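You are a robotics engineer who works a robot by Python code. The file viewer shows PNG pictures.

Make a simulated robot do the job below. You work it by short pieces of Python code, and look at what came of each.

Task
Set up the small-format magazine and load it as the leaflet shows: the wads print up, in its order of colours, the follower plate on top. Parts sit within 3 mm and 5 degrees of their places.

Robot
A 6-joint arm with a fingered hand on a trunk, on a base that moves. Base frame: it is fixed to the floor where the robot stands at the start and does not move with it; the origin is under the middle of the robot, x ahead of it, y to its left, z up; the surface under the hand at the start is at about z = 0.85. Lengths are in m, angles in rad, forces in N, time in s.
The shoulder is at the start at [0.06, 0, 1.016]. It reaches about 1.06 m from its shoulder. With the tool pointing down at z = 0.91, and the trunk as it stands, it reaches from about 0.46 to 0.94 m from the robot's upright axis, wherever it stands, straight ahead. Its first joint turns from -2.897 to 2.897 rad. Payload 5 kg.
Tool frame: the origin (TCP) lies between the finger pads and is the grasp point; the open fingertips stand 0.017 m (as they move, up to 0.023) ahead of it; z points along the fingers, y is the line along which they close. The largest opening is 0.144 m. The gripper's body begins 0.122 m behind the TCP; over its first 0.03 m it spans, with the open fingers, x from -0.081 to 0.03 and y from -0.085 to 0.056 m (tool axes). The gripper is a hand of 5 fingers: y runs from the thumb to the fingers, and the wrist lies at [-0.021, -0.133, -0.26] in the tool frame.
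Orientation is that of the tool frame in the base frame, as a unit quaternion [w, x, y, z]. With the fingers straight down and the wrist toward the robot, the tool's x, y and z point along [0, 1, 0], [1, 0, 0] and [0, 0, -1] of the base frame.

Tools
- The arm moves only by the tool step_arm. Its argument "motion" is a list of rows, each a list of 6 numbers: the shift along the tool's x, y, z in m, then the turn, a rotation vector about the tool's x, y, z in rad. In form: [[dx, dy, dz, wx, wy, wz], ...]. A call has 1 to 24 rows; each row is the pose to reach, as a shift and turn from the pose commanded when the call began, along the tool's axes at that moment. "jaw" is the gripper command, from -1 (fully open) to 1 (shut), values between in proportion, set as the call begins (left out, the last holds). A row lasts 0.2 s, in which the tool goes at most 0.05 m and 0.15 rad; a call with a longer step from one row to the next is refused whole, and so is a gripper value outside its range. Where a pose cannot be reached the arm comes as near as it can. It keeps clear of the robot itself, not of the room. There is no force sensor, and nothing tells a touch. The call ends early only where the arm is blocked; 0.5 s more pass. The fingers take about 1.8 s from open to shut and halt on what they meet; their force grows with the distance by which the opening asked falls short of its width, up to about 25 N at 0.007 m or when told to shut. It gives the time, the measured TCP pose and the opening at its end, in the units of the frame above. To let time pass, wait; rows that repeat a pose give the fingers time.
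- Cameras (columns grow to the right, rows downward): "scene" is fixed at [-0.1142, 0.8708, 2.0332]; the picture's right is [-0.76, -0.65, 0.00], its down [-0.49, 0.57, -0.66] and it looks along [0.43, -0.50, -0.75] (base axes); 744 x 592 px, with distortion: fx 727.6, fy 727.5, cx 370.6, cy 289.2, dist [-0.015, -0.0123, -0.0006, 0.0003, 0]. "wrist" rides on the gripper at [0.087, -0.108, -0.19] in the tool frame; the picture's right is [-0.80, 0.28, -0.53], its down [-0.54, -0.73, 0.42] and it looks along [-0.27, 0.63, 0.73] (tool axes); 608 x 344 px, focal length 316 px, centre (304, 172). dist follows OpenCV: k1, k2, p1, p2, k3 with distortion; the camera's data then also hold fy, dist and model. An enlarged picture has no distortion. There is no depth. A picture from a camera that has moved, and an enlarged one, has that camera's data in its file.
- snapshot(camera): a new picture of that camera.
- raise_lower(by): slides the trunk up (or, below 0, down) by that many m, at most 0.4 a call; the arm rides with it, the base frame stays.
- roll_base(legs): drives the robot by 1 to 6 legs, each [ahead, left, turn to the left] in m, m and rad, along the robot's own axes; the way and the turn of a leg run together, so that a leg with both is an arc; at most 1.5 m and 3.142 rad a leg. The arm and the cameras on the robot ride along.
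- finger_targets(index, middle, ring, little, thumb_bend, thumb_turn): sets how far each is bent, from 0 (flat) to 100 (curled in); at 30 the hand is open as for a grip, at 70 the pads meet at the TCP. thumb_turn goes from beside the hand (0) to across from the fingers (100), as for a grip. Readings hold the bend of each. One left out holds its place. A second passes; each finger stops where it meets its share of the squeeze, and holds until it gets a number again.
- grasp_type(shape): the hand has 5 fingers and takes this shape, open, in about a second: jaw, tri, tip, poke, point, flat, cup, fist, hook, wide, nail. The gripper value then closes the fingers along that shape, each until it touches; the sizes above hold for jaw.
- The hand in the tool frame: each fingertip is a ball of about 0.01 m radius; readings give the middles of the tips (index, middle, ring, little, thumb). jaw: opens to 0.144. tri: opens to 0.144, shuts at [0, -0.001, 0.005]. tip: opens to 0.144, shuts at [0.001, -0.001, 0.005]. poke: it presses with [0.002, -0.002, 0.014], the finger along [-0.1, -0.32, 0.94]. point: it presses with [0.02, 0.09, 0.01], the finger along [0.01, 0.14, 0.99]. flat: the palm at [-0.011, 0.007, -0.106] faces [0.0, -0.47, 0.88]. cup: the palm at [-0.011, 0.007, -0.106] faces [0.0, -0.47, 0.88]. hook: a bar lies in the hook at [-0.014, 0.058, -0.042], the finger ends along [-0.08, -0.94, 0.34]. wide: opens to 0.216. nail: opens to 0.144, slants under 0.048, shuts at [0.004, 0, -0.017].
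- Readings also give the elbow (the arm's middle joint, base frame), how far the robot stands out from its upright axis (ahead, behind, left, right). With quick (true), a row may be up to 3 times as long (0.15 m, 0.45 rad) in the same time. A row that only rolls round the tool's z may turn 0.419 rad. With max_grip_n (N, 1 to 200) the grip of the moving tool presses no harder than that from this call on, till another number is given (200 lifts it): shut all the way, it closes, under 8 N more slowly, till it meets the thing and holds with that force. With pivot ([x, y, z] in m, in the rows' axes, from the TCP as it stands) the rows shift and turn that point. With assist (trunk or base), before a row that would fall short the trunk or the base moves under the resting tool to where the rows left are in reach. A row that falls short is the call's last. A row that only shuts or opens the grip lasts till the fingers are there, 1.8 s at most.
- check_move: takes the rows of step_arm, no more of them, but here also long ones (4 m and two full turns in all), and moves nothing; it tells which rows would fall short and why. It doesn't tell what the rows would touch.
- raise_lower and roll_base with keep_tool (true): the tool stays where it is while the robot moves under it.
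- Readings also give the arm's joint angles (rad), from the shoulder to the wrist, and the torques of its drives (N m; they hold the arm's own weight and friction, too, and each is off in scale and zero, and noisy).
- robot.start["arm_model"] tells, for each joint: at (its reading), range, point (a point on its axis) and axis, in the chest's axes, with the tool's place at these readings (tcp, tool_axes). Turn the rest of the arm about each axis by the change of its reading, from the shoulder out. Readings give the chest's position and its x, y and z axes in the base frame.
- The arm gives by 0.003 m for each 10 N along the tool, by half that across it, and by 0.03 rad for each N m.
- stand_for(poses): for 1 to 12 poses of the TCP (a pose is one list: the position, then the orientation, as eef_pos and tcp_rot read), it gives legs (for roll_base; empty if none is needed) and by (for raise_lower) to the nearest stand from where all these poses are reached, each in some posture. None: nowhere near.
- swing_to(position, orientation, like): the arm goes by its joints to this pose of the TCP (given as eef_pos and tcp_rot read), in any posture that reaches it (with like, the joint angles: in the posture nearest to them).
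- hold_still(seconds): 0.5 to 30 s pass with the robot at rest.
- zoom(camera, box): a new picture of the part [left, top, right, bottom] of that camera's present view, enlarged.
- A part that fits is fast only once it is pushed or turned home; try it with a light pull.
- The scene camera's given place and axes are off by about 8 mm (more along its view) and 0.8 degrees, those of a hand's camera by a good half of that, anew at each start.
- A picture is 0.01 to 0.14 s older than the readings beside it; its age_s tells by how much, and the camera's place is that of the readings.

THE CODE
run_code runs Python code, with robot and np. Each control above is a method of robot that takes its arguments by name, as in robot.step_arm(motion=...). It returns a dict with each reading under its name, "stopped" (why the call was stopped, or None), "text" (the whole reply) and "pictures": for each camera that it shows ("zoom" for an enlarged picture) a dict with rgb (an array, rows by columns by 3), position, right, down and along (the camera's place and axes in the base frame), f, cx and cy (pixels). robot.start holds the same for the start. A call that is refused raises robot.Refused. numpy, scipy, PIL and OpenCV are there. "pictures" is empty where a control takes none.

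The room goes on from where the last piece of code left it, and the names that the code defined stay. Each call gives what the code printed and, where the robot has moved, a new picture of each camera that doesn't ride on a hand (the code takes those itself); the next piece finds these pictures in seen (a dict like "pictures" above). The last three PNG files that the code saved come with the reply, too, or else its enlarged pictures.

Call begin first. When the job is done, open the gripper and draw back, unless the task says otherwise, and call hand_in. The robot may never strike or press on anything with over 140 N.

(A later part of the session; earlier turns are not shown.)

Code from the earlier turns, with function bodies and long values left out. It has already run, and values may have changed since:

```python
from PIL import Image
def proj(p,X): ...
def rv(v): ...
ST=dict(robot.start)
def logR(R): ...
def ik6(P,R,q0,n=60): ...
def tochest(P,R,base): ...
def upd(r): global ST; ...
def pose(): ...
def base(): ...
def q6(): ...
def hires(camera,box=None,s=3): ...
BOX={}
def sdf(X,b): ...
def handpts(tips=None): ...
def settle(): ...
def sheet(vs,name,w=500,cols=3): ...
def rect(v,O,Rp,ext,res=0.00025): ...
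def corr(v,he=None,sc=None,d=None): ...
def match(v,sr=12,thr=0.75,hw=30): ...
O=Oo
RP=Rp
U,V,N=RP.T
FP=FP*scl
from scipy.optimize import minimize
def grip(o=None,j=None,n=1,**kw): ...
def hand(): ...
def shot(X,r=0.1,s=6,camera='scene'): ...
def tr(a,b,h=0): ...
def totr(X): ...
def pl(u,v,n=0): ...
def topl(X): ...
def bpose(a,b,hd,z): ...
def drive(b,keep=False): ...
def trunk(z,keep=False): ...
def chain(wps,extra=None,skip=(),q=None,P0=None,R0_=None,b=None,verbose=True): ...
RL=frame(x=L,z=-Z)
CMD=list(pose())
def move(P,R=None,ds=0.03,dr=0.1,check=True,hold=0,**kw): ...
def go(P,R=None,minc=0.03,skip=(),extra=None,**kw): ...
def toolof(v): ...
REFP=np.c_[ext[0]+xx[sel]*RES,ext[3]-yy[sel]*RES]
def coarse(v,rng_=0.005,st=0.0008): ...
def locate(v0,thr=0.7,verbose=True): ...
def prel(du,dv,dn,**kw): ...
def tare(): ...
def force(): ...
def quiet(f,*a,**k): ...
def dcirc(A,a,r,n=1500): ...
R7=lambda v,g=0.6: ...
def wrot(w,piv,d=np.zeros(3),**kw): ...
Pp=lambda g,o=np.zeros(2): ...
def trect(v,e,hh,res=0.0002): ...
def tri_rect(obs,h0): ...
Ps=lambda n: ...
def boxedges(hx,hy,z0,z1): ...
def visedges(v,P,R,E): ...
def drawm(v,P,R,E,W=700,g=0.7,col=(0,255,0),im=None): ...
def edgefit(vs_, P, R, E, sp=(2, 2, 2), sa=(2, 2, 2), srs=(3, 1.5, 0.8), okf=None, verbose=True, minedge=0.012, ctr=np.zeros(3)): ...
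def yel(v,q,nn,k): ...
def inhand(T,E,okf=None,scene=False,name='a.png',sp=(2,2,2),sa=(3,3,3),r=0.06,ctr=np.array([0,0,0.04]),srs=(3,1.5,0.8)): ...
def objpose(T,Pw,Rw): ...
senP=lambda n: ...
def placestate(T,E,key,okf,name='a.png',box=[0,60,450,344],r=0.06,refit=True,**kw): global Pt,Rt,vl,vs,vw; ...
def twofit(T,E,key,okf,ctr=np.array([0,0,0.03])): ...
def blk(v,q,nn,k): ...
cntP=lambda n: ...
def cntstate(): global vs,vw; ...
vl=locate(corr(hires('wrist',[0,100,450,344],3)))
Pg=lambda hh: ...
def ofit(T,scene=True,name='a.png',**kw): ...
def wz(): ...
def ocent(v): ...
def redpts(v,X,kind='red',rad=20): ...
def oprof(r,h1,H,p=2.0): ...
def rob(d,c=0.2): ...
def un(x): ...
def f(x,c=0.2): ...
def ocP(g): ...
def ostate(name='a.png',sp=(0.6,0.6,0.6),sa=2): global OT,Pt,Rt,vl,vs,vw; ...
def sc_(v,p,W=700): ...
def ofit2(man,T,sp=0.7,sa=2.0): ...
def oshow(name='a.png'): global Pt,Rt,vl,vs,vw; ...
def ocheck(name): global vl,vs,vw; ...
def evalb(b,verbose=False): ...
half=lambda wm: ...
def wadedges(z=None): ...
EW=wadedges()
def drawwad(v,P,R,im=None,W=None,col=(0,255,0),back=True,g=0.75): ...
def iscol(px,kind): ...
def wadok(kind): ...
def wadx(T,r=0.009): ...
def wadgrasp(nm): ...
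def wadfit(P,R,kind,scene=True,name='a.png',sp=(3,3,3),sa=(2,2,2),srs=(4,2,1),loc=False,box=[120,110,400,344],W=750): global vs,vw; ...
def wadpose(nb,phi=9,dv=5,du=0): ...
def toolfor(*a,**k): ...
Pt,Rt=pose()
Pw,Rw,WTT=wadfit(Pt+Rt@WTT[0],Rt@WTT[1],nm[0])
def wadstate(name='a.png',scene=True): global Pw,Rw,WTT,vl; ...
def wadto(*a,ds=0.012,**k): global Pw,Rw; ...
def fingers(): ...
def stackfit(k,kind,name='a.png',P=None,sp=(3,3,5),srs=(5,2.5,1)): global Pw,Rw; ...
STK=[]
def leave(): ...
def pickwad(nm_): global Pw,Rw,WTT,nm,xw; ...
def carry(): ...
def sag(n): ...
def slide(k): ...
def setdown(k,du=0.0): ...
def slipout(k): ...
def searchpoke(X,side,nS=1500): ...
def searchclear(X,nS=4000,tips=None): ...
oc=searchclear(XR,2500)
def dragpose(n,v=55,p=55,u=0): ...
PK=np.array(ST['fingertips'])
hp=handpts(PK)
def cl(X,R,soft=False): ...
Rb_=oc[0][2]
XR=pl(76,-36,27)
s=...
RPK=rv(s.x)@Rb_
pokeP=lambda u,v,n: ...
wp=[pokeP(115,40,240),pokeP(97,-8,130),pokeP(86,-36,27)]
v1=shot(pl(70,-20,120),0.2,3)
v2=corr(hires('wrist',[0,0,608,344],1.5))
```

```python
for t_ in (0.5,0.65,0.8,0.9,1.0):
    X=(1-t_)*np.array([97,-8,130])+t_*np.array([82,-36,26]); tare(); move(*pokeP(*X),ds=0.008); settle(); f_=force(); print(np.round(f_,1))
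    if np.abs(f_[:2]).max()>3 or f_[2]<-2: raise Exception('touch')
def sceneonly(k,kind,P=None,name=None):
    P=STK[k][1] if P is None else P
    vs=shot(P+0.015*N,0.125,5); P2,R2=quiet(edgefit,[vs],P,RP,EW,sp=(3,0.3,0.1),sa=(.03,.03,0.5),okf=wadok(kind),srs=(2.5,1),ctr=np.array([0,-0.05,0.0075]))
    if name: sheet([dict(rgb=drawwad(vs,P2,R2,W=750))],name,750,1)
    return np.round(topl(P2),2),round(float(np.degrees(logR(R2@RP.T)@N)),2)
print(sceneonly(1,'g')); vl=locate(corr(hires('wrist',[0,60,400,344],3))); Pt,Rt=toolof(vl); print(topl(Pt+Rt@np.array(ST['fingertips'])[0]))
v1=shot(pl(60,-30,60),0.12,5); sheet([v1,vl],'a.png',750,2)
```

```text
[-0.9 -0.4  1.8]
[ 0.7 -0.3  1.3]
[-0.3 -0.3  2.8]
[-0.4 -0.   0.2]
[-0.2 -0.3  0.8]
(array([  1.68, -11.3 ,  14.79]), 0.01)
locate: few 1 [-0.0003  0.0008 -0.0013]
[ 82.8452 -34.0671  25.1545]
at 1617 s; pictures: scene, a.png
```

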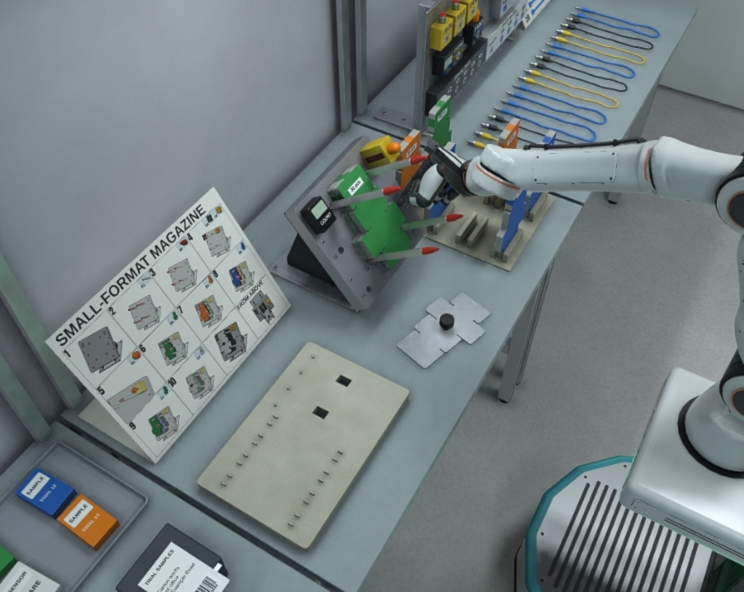

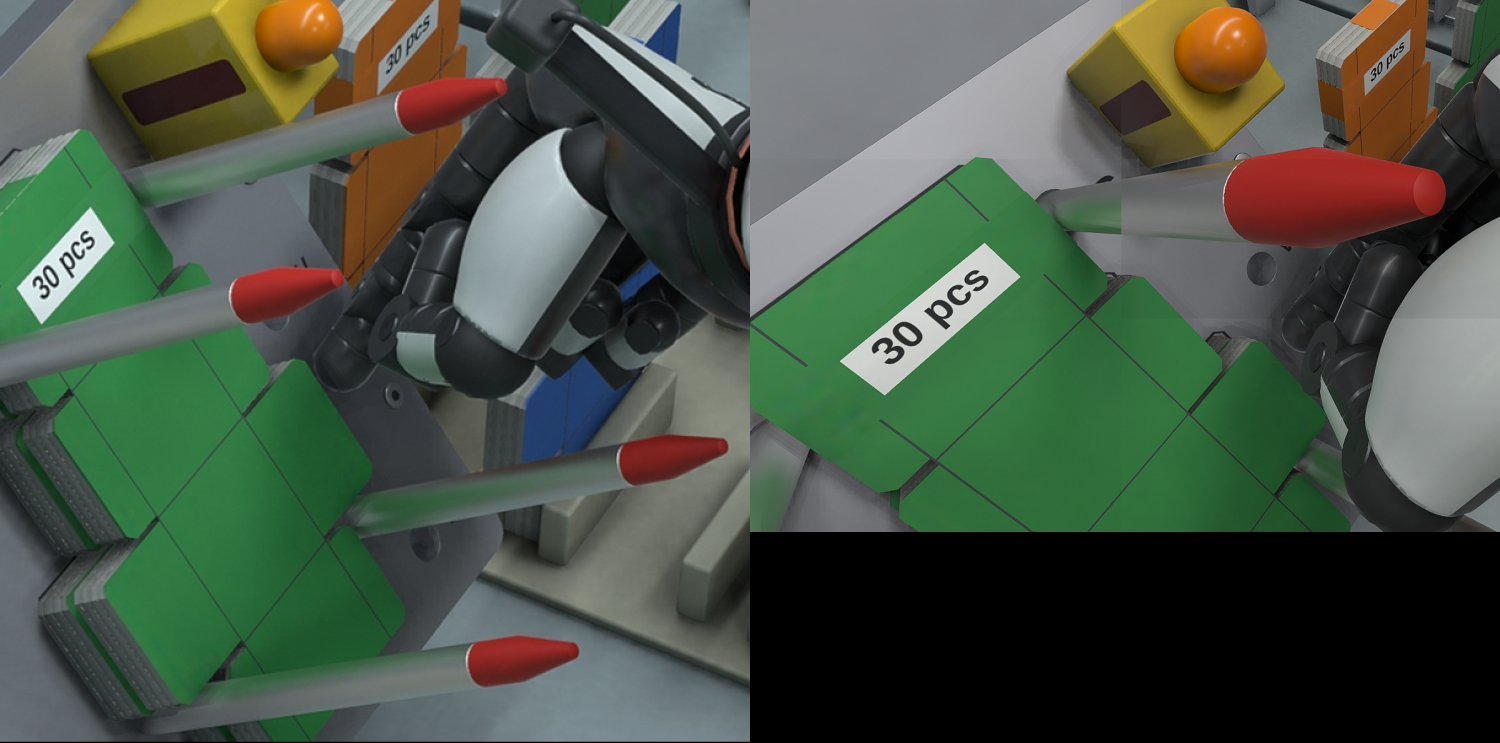

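```python
prel(-5,0,0,ds=0.003); settle()
for i in range(12):
    prel(-0.6,0,0); settle(); p_,r_=sceneonly(1,'g'); print(np.round(topl(CMD[0]+RPK@PK[0])[0],1),p_,r_)
    if p_[0]<0.35: break
prel(7,0,0,ds=0.003); move(*pokeP(97,-8,130),ds=0.012); go(*wp[0],minc=0.02); settle(); print(sceneonly(1,'g',name='a.png'))
```

```text
76.4 [  1.69 -11.3   14.79] 0.01
75.8 [  1.68 -11.31  14.79] 0.02
75.2 [  1.68 -11.29  14.79] 0.01
74.6 [  1.68 -11.29  14.79] -0.0
74.0 [  1.65 -11.32  14.79] -0.01
73.4 [  1.21 -11.3   14.79] 0.01
72.8 [  0.31 -11.32  14.79] 0.03
(array([  0.3 , -11.29,  14.79]), 0.0)
at 1631 s; pictures: scene, a.png
```

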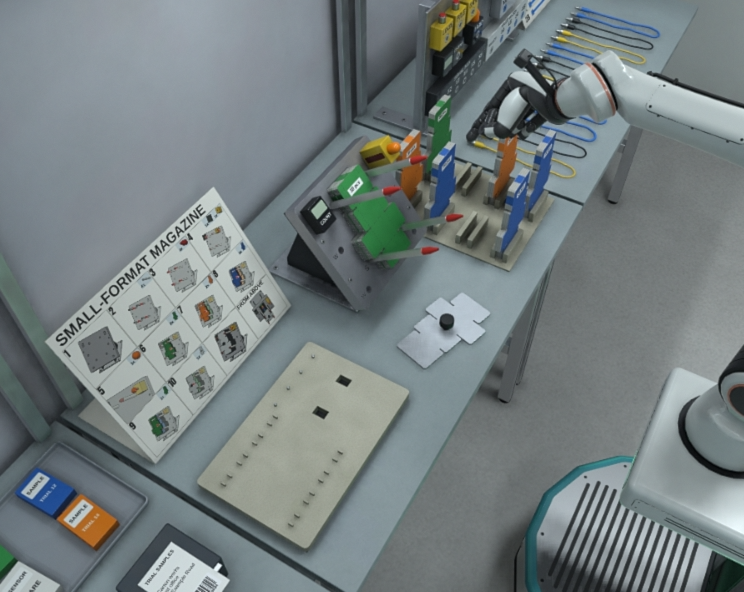

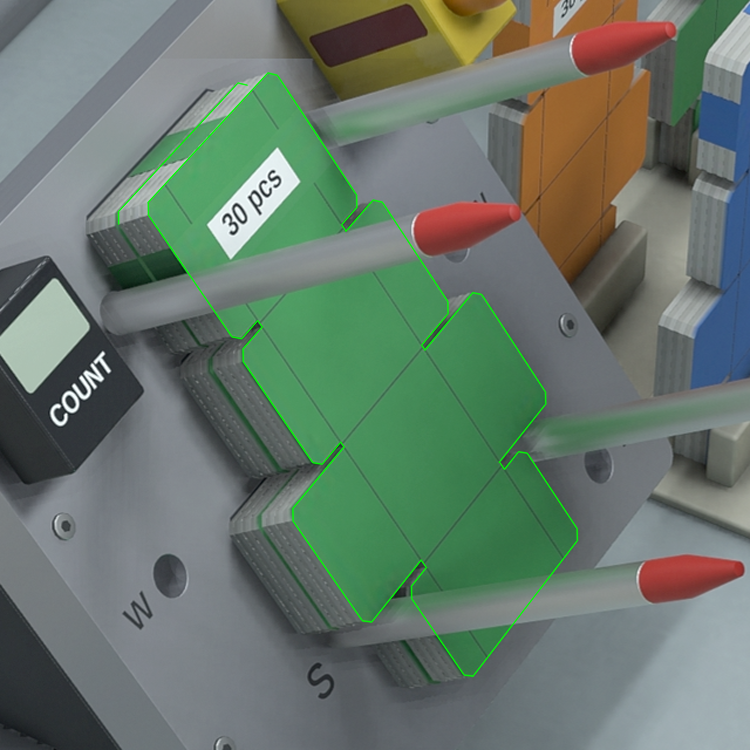

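```python
STK[1]=(STK[1][0],pl(0.3,-11.3,14.8),RP)
def tostand():
    go(tr(500,-150,305),RL); trunk(1.175); drive(bpose(345,-552,0,1.175)); settle(); CMD[:]=pose()
    upd(robot.grasp_type(shape='tri')); grip(0.040,max_grip_n=25)
tostand(); pickwad('o1'); carry(); slide(2)
```

```text
base [-0.0607, -0.0113, 0.179] [ 346.2679 -553.0974 -870.    ]
edgefit [-1.36 -0.37 -0.12 -0.3  -0.07  0.01] n 124 inl 102 med 0.05
offset [1.5 1.2 0.1]
cmd [592.6 126.9 178.3] d [-2.  -1.8  1.9] F [-0.6 -0.4 -0.1] op 0.0403
[-0.3 -0.   1.3] 0.0113
edgefit [ 0.96  0.41  1.09 -0.54 -0.19 -0.02] n 201 inl 175 med 0.05
in hand: top [-1.6 -1.4  4.6] turn [0.55 0.06 0.2 ]
edgefit [ 1.12 -2.16  1.85  2.03  0.72 -0.49] n 431 inl 363 med 0.12
top [ -1.1  63.8 232.9] wingL [-51.  -63.6 227.2] wingR [ 47.  -64.2 225.7] bottom [  -2.6 -103.8  204.5] turn [ 9.64  0.86 -0.43]
in hand: top [-2.9 -0.6  6.6] turn [-1.55  0.49 -0.41]
edgefit [-0.24  0.5   0.5   0.28  0.13  0.07] n 397 inl 339 med 0.07
top [ -0.6  64.9 163.5] wingL [-49.5 -62.8 156.8] wingR [ 48.5 -62.7 156.8] bottom [  -0.4 -102.6  134.8] turn [ 9.74 -0.    0.06]
in hand: top [-2.6 -1.1  5.8] turn [-1.91  0.43 -0.53]
edgefit [-2.56 -0.83  2.11  0.83  0.43  0.46] n 367 inl 259 med 0.12
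top [-0.5 63.  84.8] wingL [-48.3 -65.1  77.1] wingR [ 49.7 -64.2  76.5] bottom [   1.  -104.3   54.4] turn [10.33  0.38  0.52]
in hand: top [-1.5 -0.7  6.3] turn [-2.64 -0.13 -0.92]
edgefit [-1.81  0.74  2.16 -0.17  0.12  0.14] n 362 inl 245 med 0.13
top [-0.3 61.7 65.2] wingL [-48.2 -66.4  59. ] wingR [ 49.8 -65.6  58.7] bottom [   1.  -105.9   36.9] turn [9.57 0.22 0.47]
in hand: top [-1.  -0.5  6.9] turn [-2.44 -0.48 -1.17]
at 1674 s; pictures: scene, c.png, a.png
```

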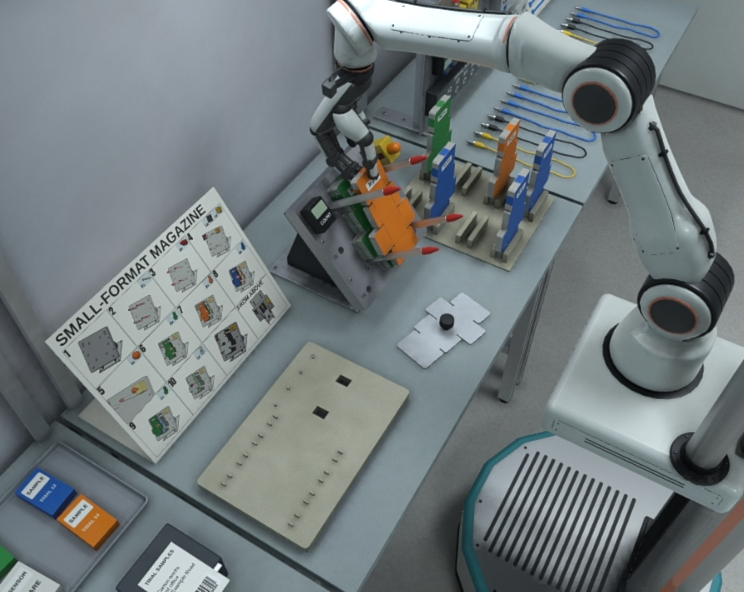

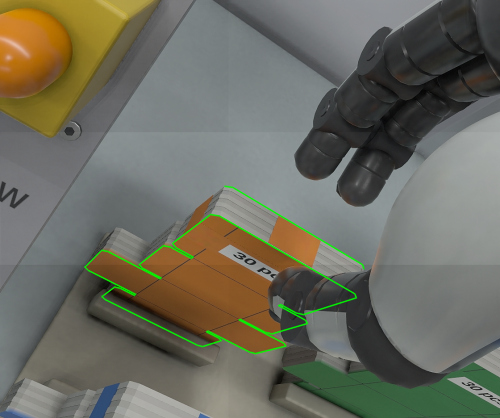

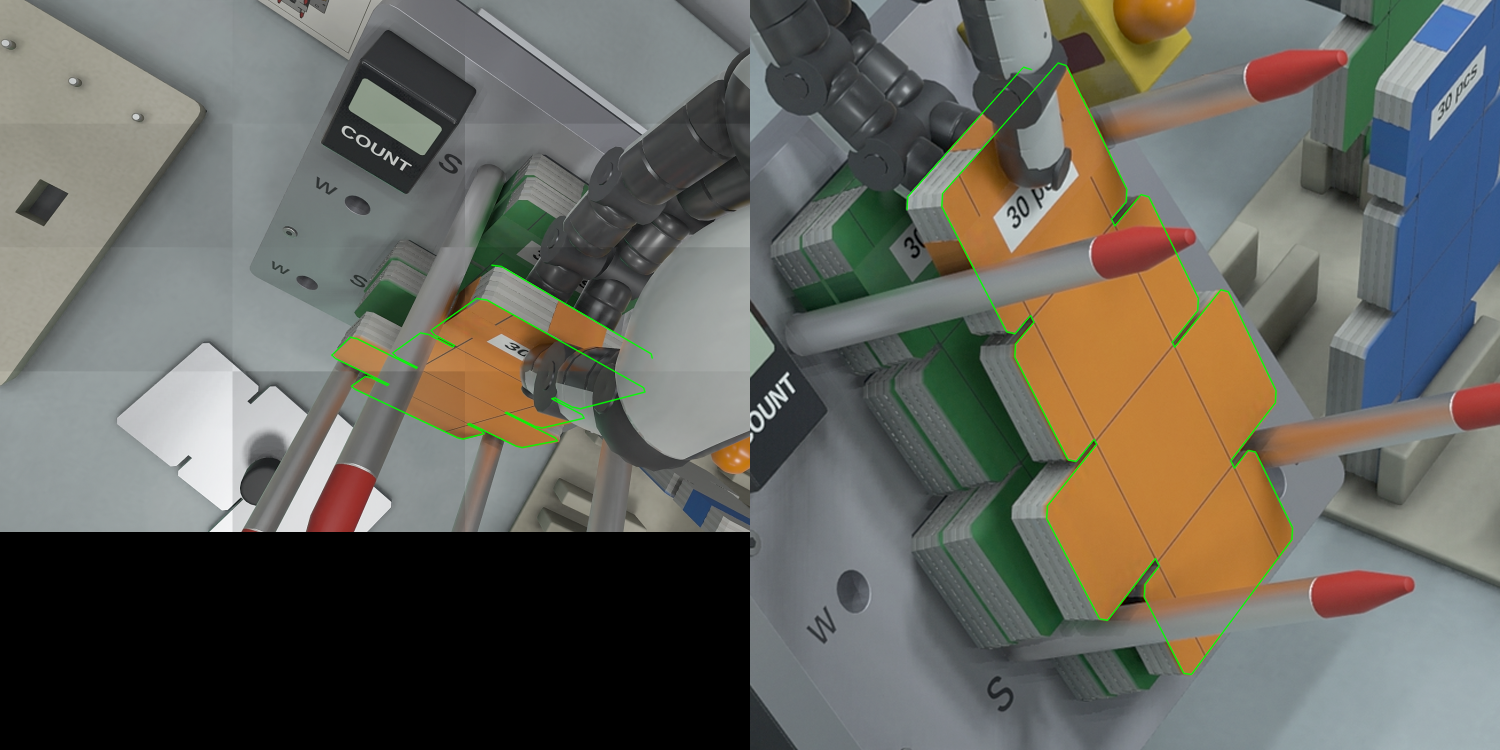

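```python
print(np.round(FP*1000).astype(int).tolist())
v0=corr(hires('wrist',[0,60,400,344],4)); v_=locate(v0); m=match(coarse(v0),sr=16,thr=0.7); print([(j,np.round(FP[j]*1000).tolist(),np.round(px-proj(v0,O+RP[:,:2]@FP[j])[0],1).tolist()) for j,px in m])
Image.fromarray(np.zeros((8,8,3),np.uint8)).save('a.png')
```

```text
[[-68, 52], [69, 52], [-113, -15], [113, -15], [-68, -83], [69, -83], [-113, -115], [113, -115], [-37, 88], [38, 88], [-33, 33], [35, 33], [-33, -18], [35, -18], [-60, -21], [62, -21], [-60, -65], [62, -65], [-31, -69], [32, -69], [-37, -108], [38, -108], [-16, 12], [0, 12], [16, 12], [46, 30]]
locate n 5 res 0.46 shift [0.2 0.2 2. ] [ 1.8 -4.5 -1.8]
[(0, [-68.0, 52.0], [1.2, 1.3]), (2, [-113.0, -15.0], [0.4, 1.3]), (4, [-68.0, -83.0], [0.3, 1.8]), (6, [-113.0, -115.0], [0.0, 1.7]), (8, [-37.0, 88.0], [-2.3, -1.7])]
at 1674 s; pictures: a.png
```

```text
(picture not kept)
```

```python
_match=match
def match(v,**kw): return [(j,p) for j,p in _match(v,**kw) if j<8]
_REFP=REFP.copy(); REFP=_REFP[(np.abs(_REFP[:,0])>0.064)|((np.abs(_REFP[:,0])>0.058)&(_REFP[:,1]>0.04))]
wadstate(None)
def wingu(): return np.mean([topl(Pw+Rw@np.array([x,-57,15])/1000) for x in (-49,49)],0)
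def centre(k,tol=0.35,u0=0.15):
    n0=15*k; nw=n0+28
    for i in range(6):
        wadto(n0+6,9.5,1.0-sag(nw),u0-0.1,ds=0.004); quiet(wadstate,None); w_=wingu(); r_=np.degrees(logR(Rw@RP.T)@N); print(np.round(w_,2),round(r_,2))
        if abs(w_[0]-u0)<tol and abs(r_)<0.45 and w_[1]<-67-sag(nw)+1.8: break
def release(k):
    grip(j=1,max_grip_n=5); settle(); grip(0.022); settle(); quiet(wadstate,None); print('after jaw',np.round(wingu(),2))
    upd(robot.finger_targets(thumb_bend=58)); settle(); print(fingers()[0]); wadstate('b.png')
centre(2); release(2); slipout(2)
```

```text
edgefit [-0.53  0.83  1.41 -0.05 -0.15 -0.34] n 360 inl 320 med 0.05
top [ 0.5 61.3 64.2] wingL [-47.7 -66.7  58.3] wingR [ 50.3 -66.1  57.9] bottom [   1.4 -106.3   36.2] turn [9.48 0.23 0.33]
in hand: top [-2.  -1.2  5.9] turn [-2.58 -0.25 -1.08]
[  0.47 -67.68  57.88] -0.25
after jaw [  0.52 -69.28  52.44]
[-13.5  81.1  53.7]
edgefit [-0.12 -1.11  1.48 -0.19 -0.01 -0.02] n 303 inl 266 med 0.04
top [ 0.4 58.3 60.9] wingL [-48.5 -69.3  52.4] wingR [ 49.5 -69.3  52.3] bottom [   0.5 -108.8   29.7] turn [10.57  0.08  0.02]
in hand: top [-2.3  1.2 11.1] turn [-3.33 -0.41 -1.08]
[-13.6 110.   36. ]
edgefit [ 0.78 -0.63 -0.17  0.11 -0.15 -0.03] n 371 inl 343 med 0.03
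centre [  0.9 -11.7  29.7] top [ 0.9 88.3 29.9] foot [   0.8 -111.7   29.5] turn [ 0.11 -0.15 -0.03]
at 1694 s; pictures: scene, b.png, a.png
```

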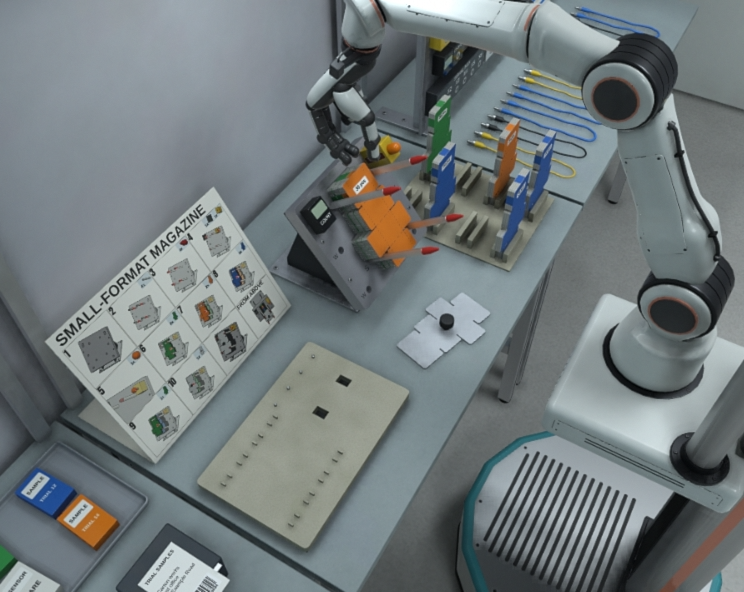

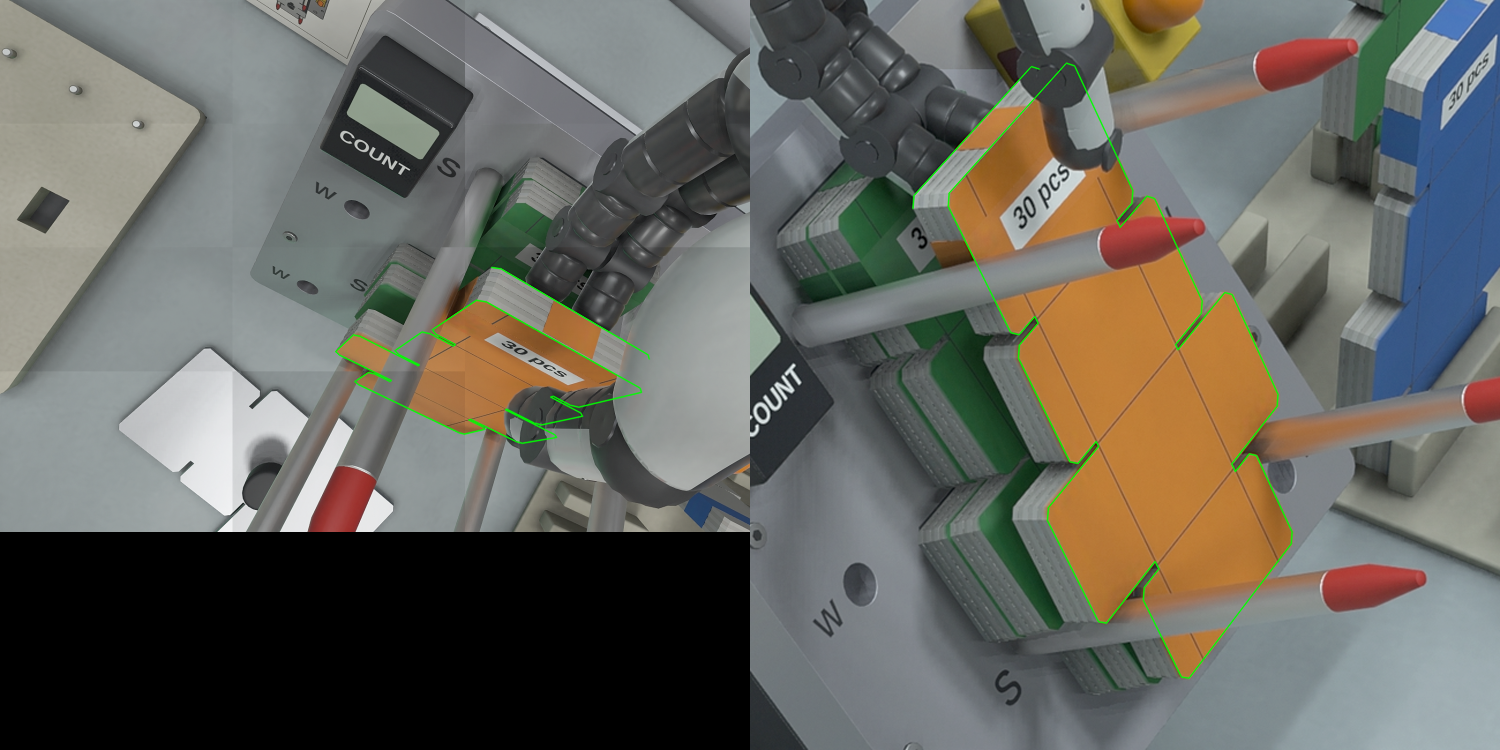

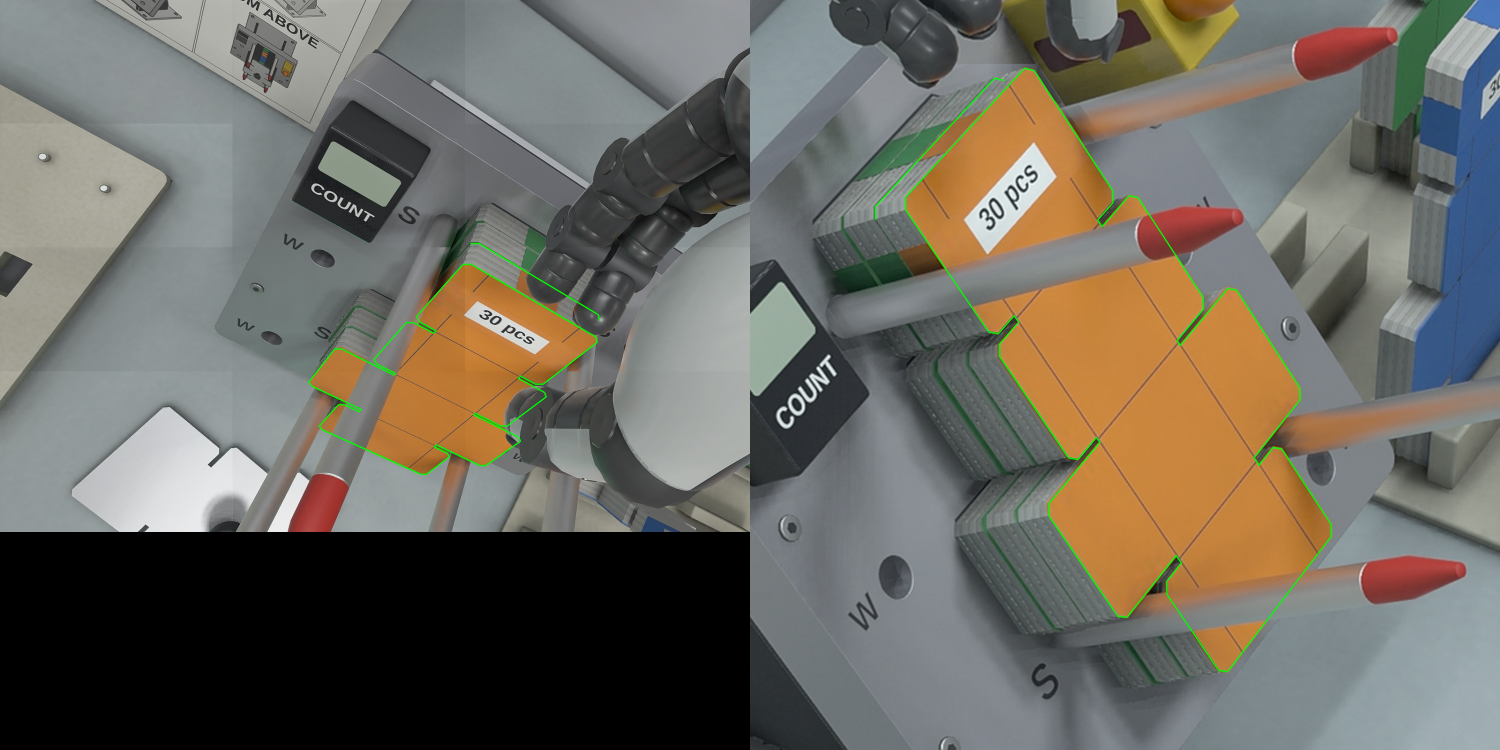

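```python
leave(); go(tr(250,-40,400),RL); go(tr(130,30,230),RL); settle()
vLf=corr(hires('wrist',[150,0,400,230],5.9)); c_,R_,h_=BOX['leaf']
LE=[-0.002,0.207,-0.146,-0.052]; LRES=0.000125
imL=rect(vLf,c_,R_,LE,LRES); Image.fromarray(np.clip(imL.astype(float)*1.45,0,255).astype(np.uint8)).save('a.png'); print(imL.shape)
```

```text
(752, 1672, 3)
at 1703 s; pictures: scene, a.png
```

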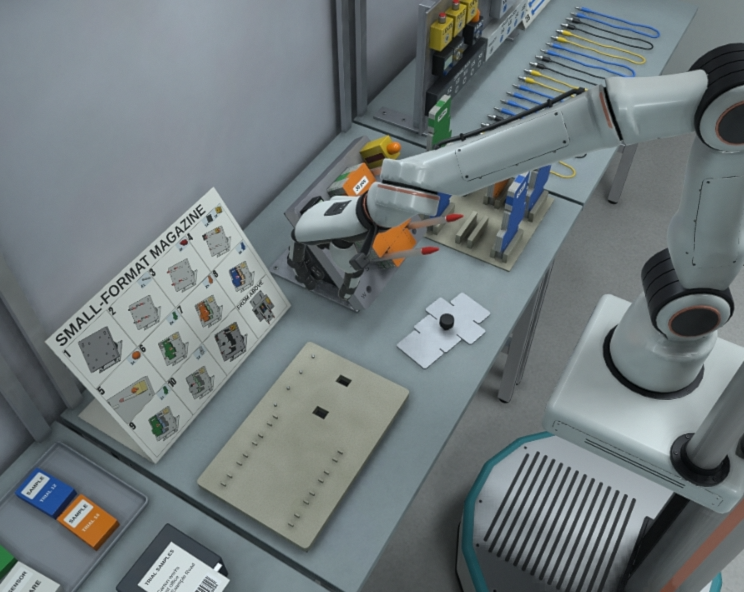

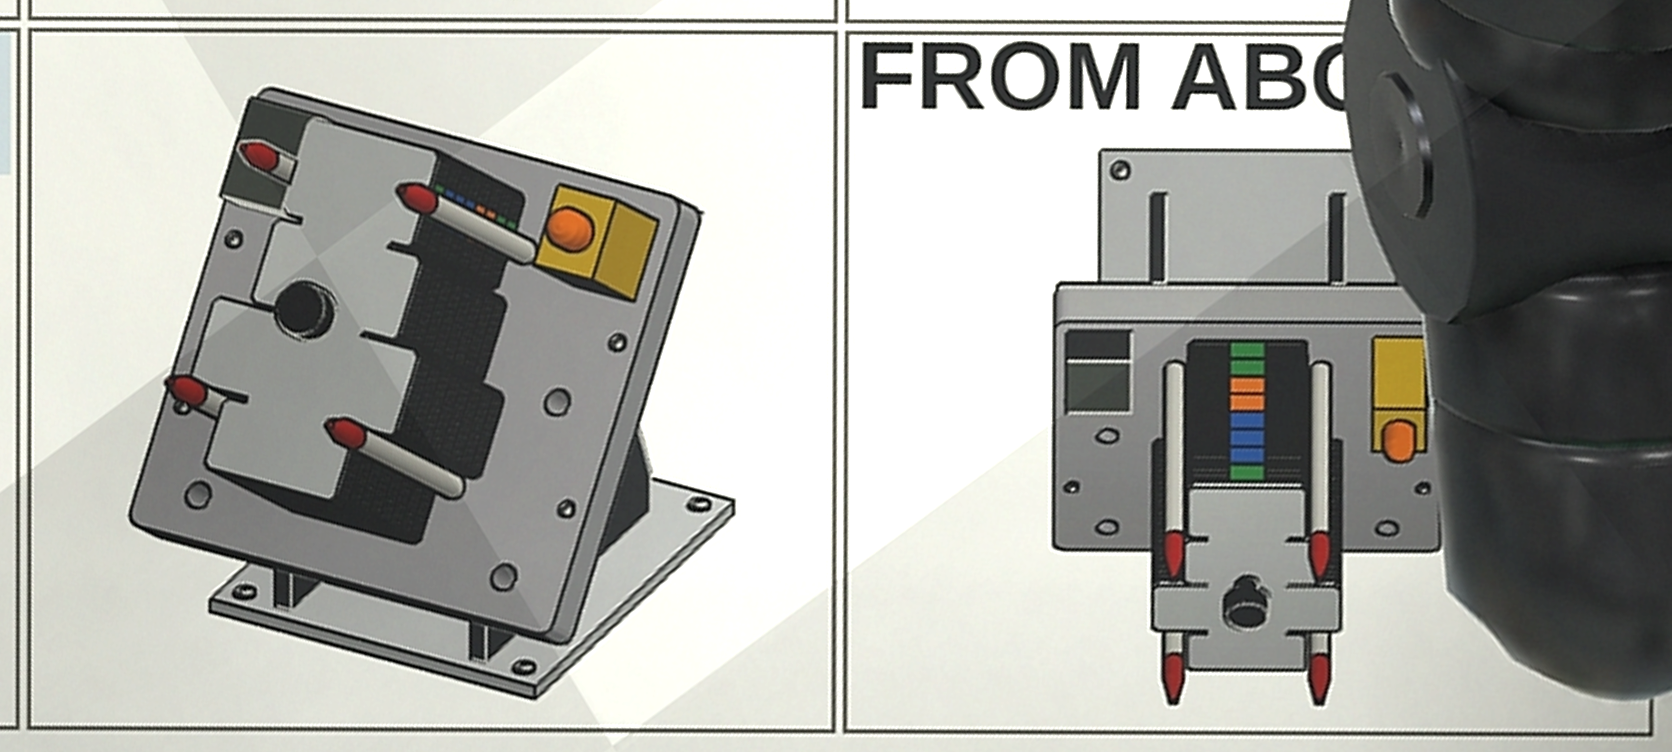

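```python
go(tr(130,-40,330),RL); go(tr(300,-40,410),RL)
def load(nm_,k,u0=-0.05):
    pickwad(nm_); carry(); slide(k); centre(k,u0=u0); release(k); slipout(k)
load('o2',3)
```

```text
edgefit [-0.48 -0.1  -0.52 -0.11 -0.05 -0.1 ] n 133 inl 114 med 0.03
offset [ 2.8  1.4 -0.2]
cmd [741.8 -42.5 176.7] d [-1.8  1.3 -1.1] F [-0.6 -0.2 -0.2] op 0.0383
[-0.3  0.6  1.8] 0.0098
edgefit [-0.89  0.83  0.56 -0.8   0.89  0.16] n 198 inl 191 med 0.02
in hand: top [-0.1 -0.1  3.8] turn [ 0.8  -0.19 -0.78]
edgefit [-1.14 -0.57  0.3   3.17 -1.54  0.28] n 424 inl 347 med 0.1
top [ -2.7  65.7 234.9] wingL [-51.5 -61.9 225.1] wingR [ 46.5 -61.9 227.5] bottom [  -2.  -101.4  203.6] turn [10.6  -1.37  0.11]
in hand: top [ 0.2 -0.5  4. ] turn [-2.44 -0.49  0.77]
edgefit [-0.96  0.52  0.88  0.22  0.42  0.16] n 396 inl 341 med 0.05
top [  1.3  64.8 164. ] wingL [-46.8 -63.3 157.2] wingR [ 51.1 -62.6 156.9] bottom [   2.3 -102.7  134.9] turn [9.83 0.22 0.37]
in hand: top [ 0.3 -0.6  3.6] turn [-2.66 -0.62  0.35]
edgefit [-1.35 -0.4  -0.35 -0.29  0.54  0.17] n 364 inl 321 med 0.11
top [-0.1 62.7 97.9] wingL [-48.8 -65.1  92.7] wingR [ 49.1 -64.9  91.6] bottom [  -0.  -105.    70.4] turn [9.32 0.66 0.07]
in hand: top [ 0.5 -0.7  3.6] turn [-2.47 -0.85 -0.22]
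edgefit [-0.31 -0.55  1.02 -0.1  -0.02 -0.04] n 363 inl 321 med 0.05
top [ 0.6 61.5 79.3] wingL [-48.1 -66.4  72.7] wingR [ 49.9 -66.1  73.1] bottom [   1.1 -106.1   50.9] turn [ 9.63 -0.22  0.17]
in hand: top [ 0.6 -0.8  3.4] turn [-2.54 -0.86 -0.04]
[ -1.31 -67.4   72.39] -0.11
[ -0.51 -67.87  73.7 ] -0.02
[ -1.88 -68.1   72.18] -0.53
[  0.7  -67.97  73.17] 0.15
[  0.19 -67.66  71.18] -0.14
[  1.28 -67.1   70.9 ] 0.39
after jaw [  1.58 -69.72  70.02]
[-12.3  75.1  65.7]
edgefit [-0.03 -0.09  6.38  0.27 -0.01 -0.07] n 300 inl 269 med 0.08
top [ 1.3 57.5 81.5] wingL [-47.4 -69.8  68.1] wingR [ 50.6 -69.9  71.6] bottom [   2.4 -108.8   46.3] turn [11.97 -2.06  0.18]
in hand: top [-0.4 -4.4  5.3] turn [-6.56 -0.56  4.33]
[-11.5 107.5  51.9]
edgefit [ 1.56 -0.7  -0.12  0.12 -0.08 -0.03] n 351 inl 324 med 0.06
centre [  1.6 -12.2  44.7] top [ 1.7 87.8 44.9] foot [   1.6 -112.2   44.5] turn [ 0.12 -0.08 -0.03]
at 1765 s; pictures: scene, c.png, b.png, a.png
```

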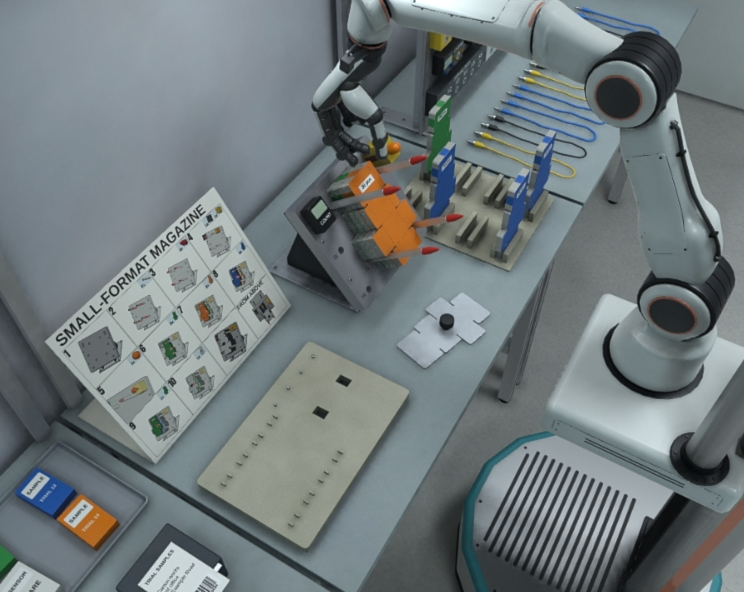

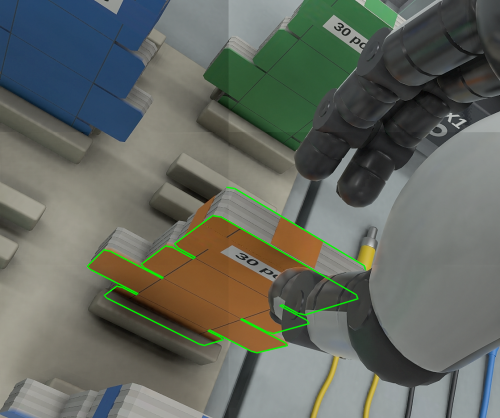

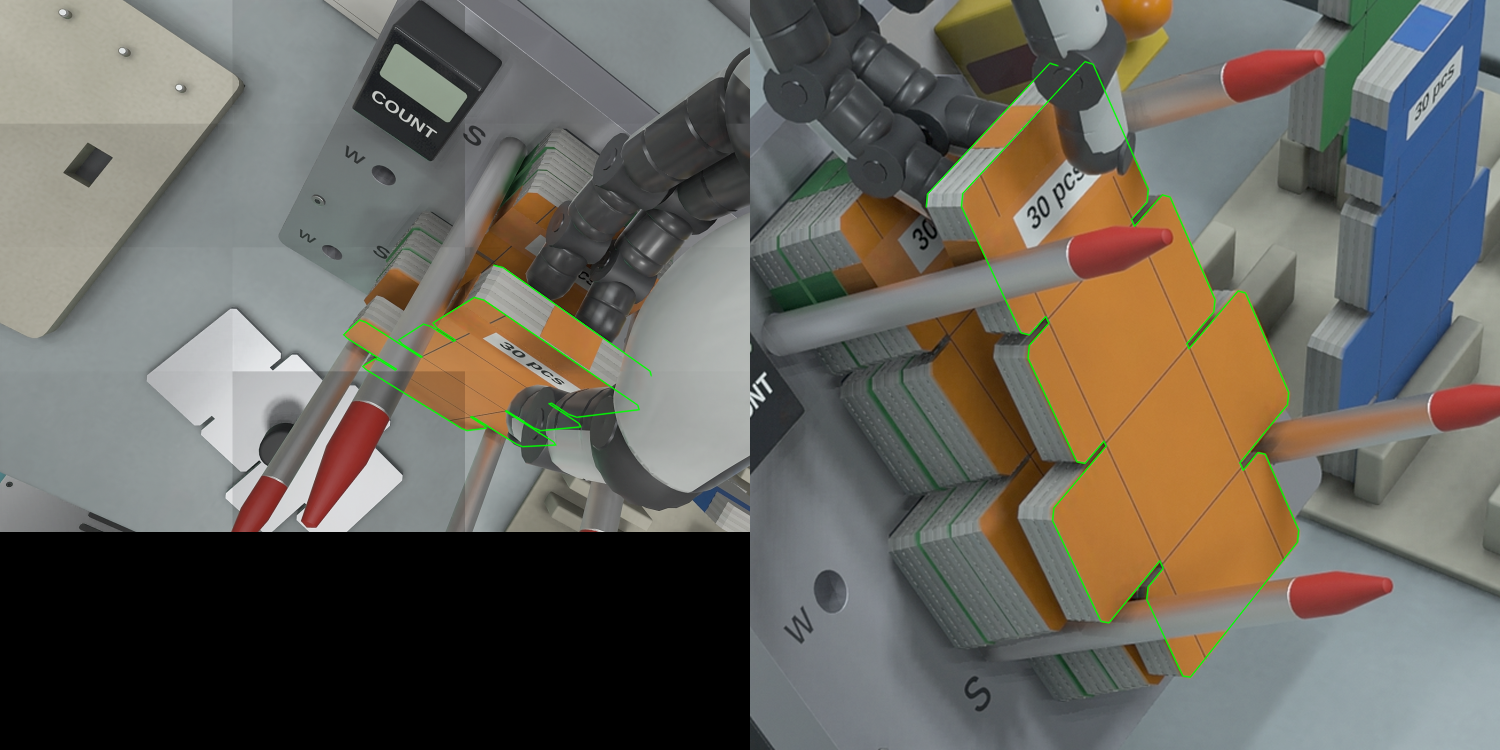

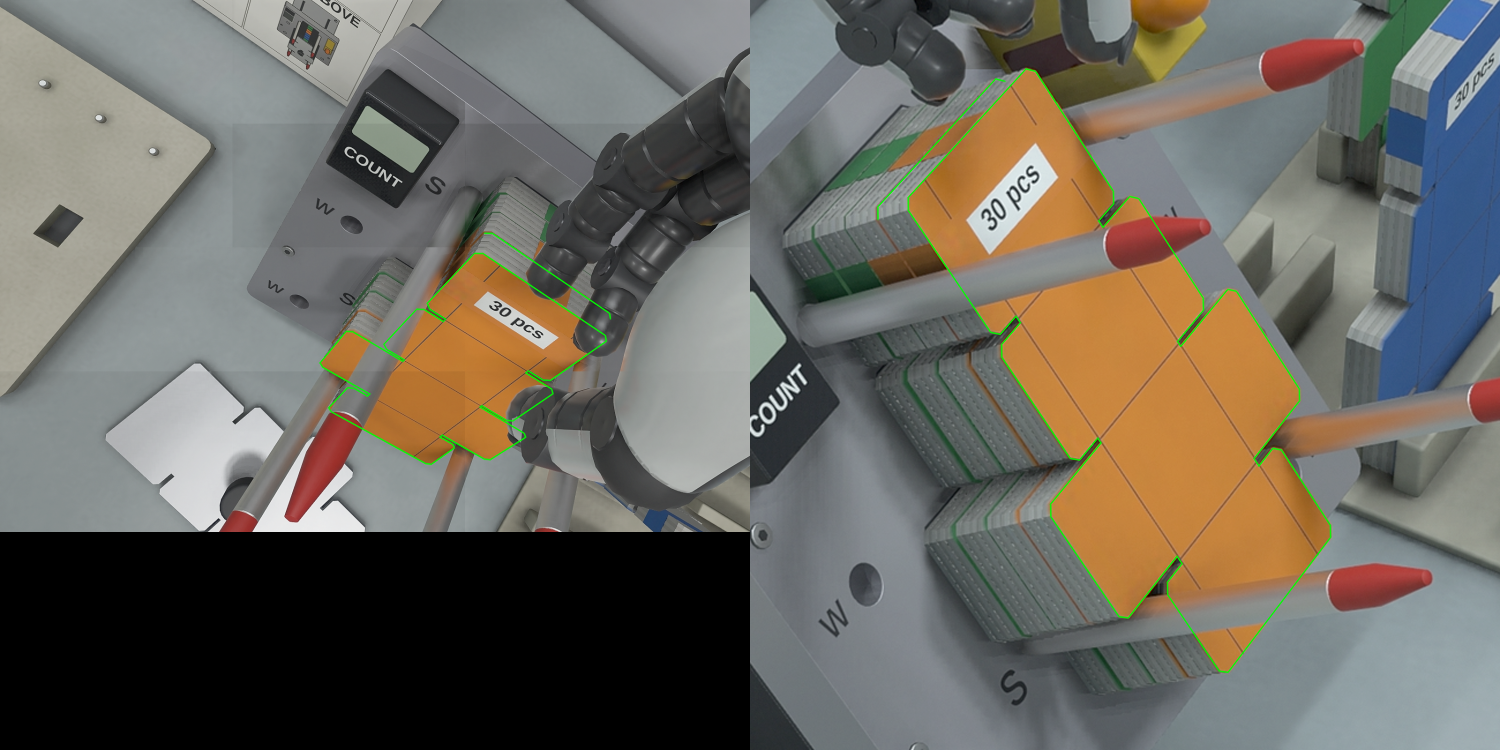

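```python
def nudge(k,nball,ustop=0.45,back=True):
    kind=STK[k][0][0]
    go(pl(0,135,max(topl(CMD[0])[2]+20,200)),CMD[1],minc=0.01); go(tr(500,20,430),RL); upd(robot.grasp_type(shape='poke')); grip(j=1)
    drive(bpose(346,-725,0,1.175)); trunk(1.05); settle(); CMD[:]=pose()
    go(*wp[0],minc=0.03); A=np.array([97,-8,max(130,nball+50)]); B=np.array([81,-37,nball]); go(*pokeP(*A),minc=0.02,ds=0.02); settle()
    for t_ in (0.25,0.5,0.7,0.85,1.0):
        tare(); move(*pokeP(*((1-t_)*A+t_*B)),ds=0.008); settle(); f_=force()
        if np.abs(f_[:2]).max()>3 or f_[2]<-2: raise Exception('touch %s'%f_)
    p0,_=sceneonly(k,kind); off=topl(STK[k][1])[0]-p0[0]; prel(-4,0,0,ds=0.003); settle()
    for i in range(20):
        prel(-0.5,0,0); settle(); p_,r_=sceneonly(k,kind); u_=p_[0]+off
        if abs(p_[0]-p0[0])>0.1: print(round(u_,2),r_)
        if u_<ustop: break
    prel(7,0,0,ds=0.003); move(*pokeP(*A),ds=0.012); go(*wp[0],minc=0.02); settle(); p_,r_=sceneonly(k,kind,name='a.png'); print('now',p_+[off,0,0],r_)
    STK[k]=(STK[k][0],pl(*(p_+[off,0,0])),RP)
    if back: tostand()
def centre(k,tol=0.35,u0=0.0):
    n0=15*k; nw=n0+28; vr=-67-sag(nw)
    wadto(n0+6,9.5,1.2-sag(nw),u0-0.1,ds=0.004)
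    for i in range(20):
        quiet(wadstate,None); w_=wingu(); r_=np.degrees(logR(Rw@RP.T)@N); nb=topl(Pw+Rw@[0,-0.1,0])[2]-n0; print(np.round(w_,2),round(r_,2),round(nb,1))
        if abs(w_[0]-u0)<tol and abs(r_)<0.5 and vr+0.2<w_[1]<vr+2.6 and 1.5<nb<12: return
        wrot(-N*np.radians(r_)*0.4,pl(*w_)+CMD[0]-pose()[0],d=RP@(0.5*np.array([u0-w_[0],vr+1.3-w_[1],6-nb]))/1000); settle()
    raise Exception('not centred')
nudge(3,47.5)
```

```text
base [-0.2273, -0.0422, 0.184] [ 346.2772 -722.5388 -870.    ]
Traceback (most recent call last):
  File "code242", line 25, in <module>
    nudge(3,47.5)
    ~~~~~^^^^^^^^
  File "code242", line 8, in nudge
    if np.abs(f_[:2]).max()>3 or f_[2]<-2: raise Exception('touch %s'%f_)
                                           ^^^^^^^^^^^^^^^^^^^^^^^^^^^^^^
Exception: touch [ -2.4213  -3.0211 -18.4801]
at 1789 s; pictures: scene
```

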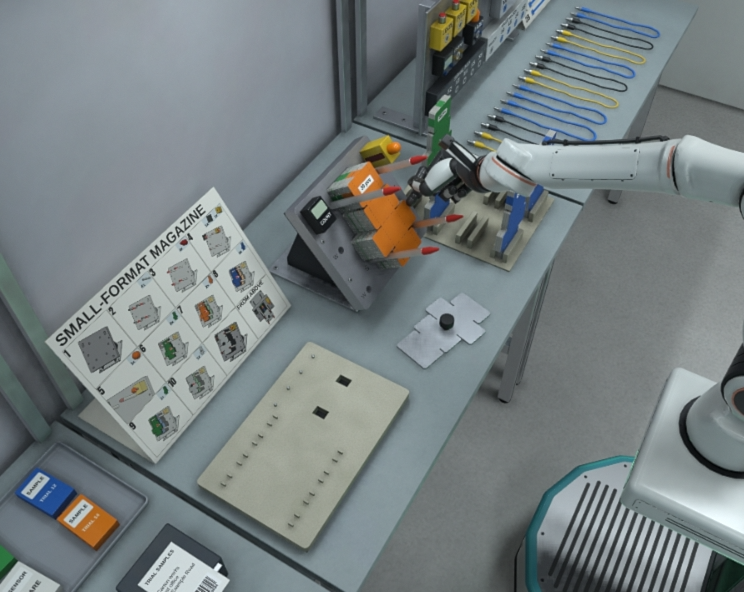

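```python
v1=shot(pl(60,-30,90),0.12,5); v2=corr(hires('wrist',[100,60,450,344],2.5)); hand(); print(fingers(), topl(CMD[0]+RPK@PK[0]))
prel(3,4,16,ds=0.005); settle(); print(force()); v3=shot(pl(60,-30,90),0.12,5); sheet([v1,v2,v3],'a.png',560,3); hand(); print(PK)
```

```text
poke 0.0 [75.0, 93.0, 95.0, 96.0, 100.0, 84.0] [[0.0058, -0.0167, -0.0028], [-0.0119, -0.0049, -0.0673], [-0.0354, -0.0106, -0.0795], [-0.0522, -0.0118, -0.0862], [0.0239, 0.0137, -0.0552]]
[[ 65.2 -32.1  67.7]
 [ 99.5 -29.7 126.2]
 [104.5   4.  101.6]] [ 81.  -37.   47.5]
[ 0.1635 -0.1043  0.1369]
poke 0.0 [75.0, 93.0, 95.0, 96.0, 100.0, 84.0] [[0.0058, -0.0167, -0.0028], [-0.0119, -0.0049, -0.0673], [-0.0354, -0.0106, -0.0795], [-0.0522, -0.0118, -0.0862], [0.0239, 0.0137, -0.0552]]
[[ 0.0031  0.0013  0.0032]
 [-0.0118 -0.0046 -0.066 ]
 [-0.0347 -0.0103 -0.0778]
 [-0.053  -0.012  -0.0876]
 [ 0.0084 -0.0044 -0.058 ]]
at 1791 s; pictures: scene, a.png
```

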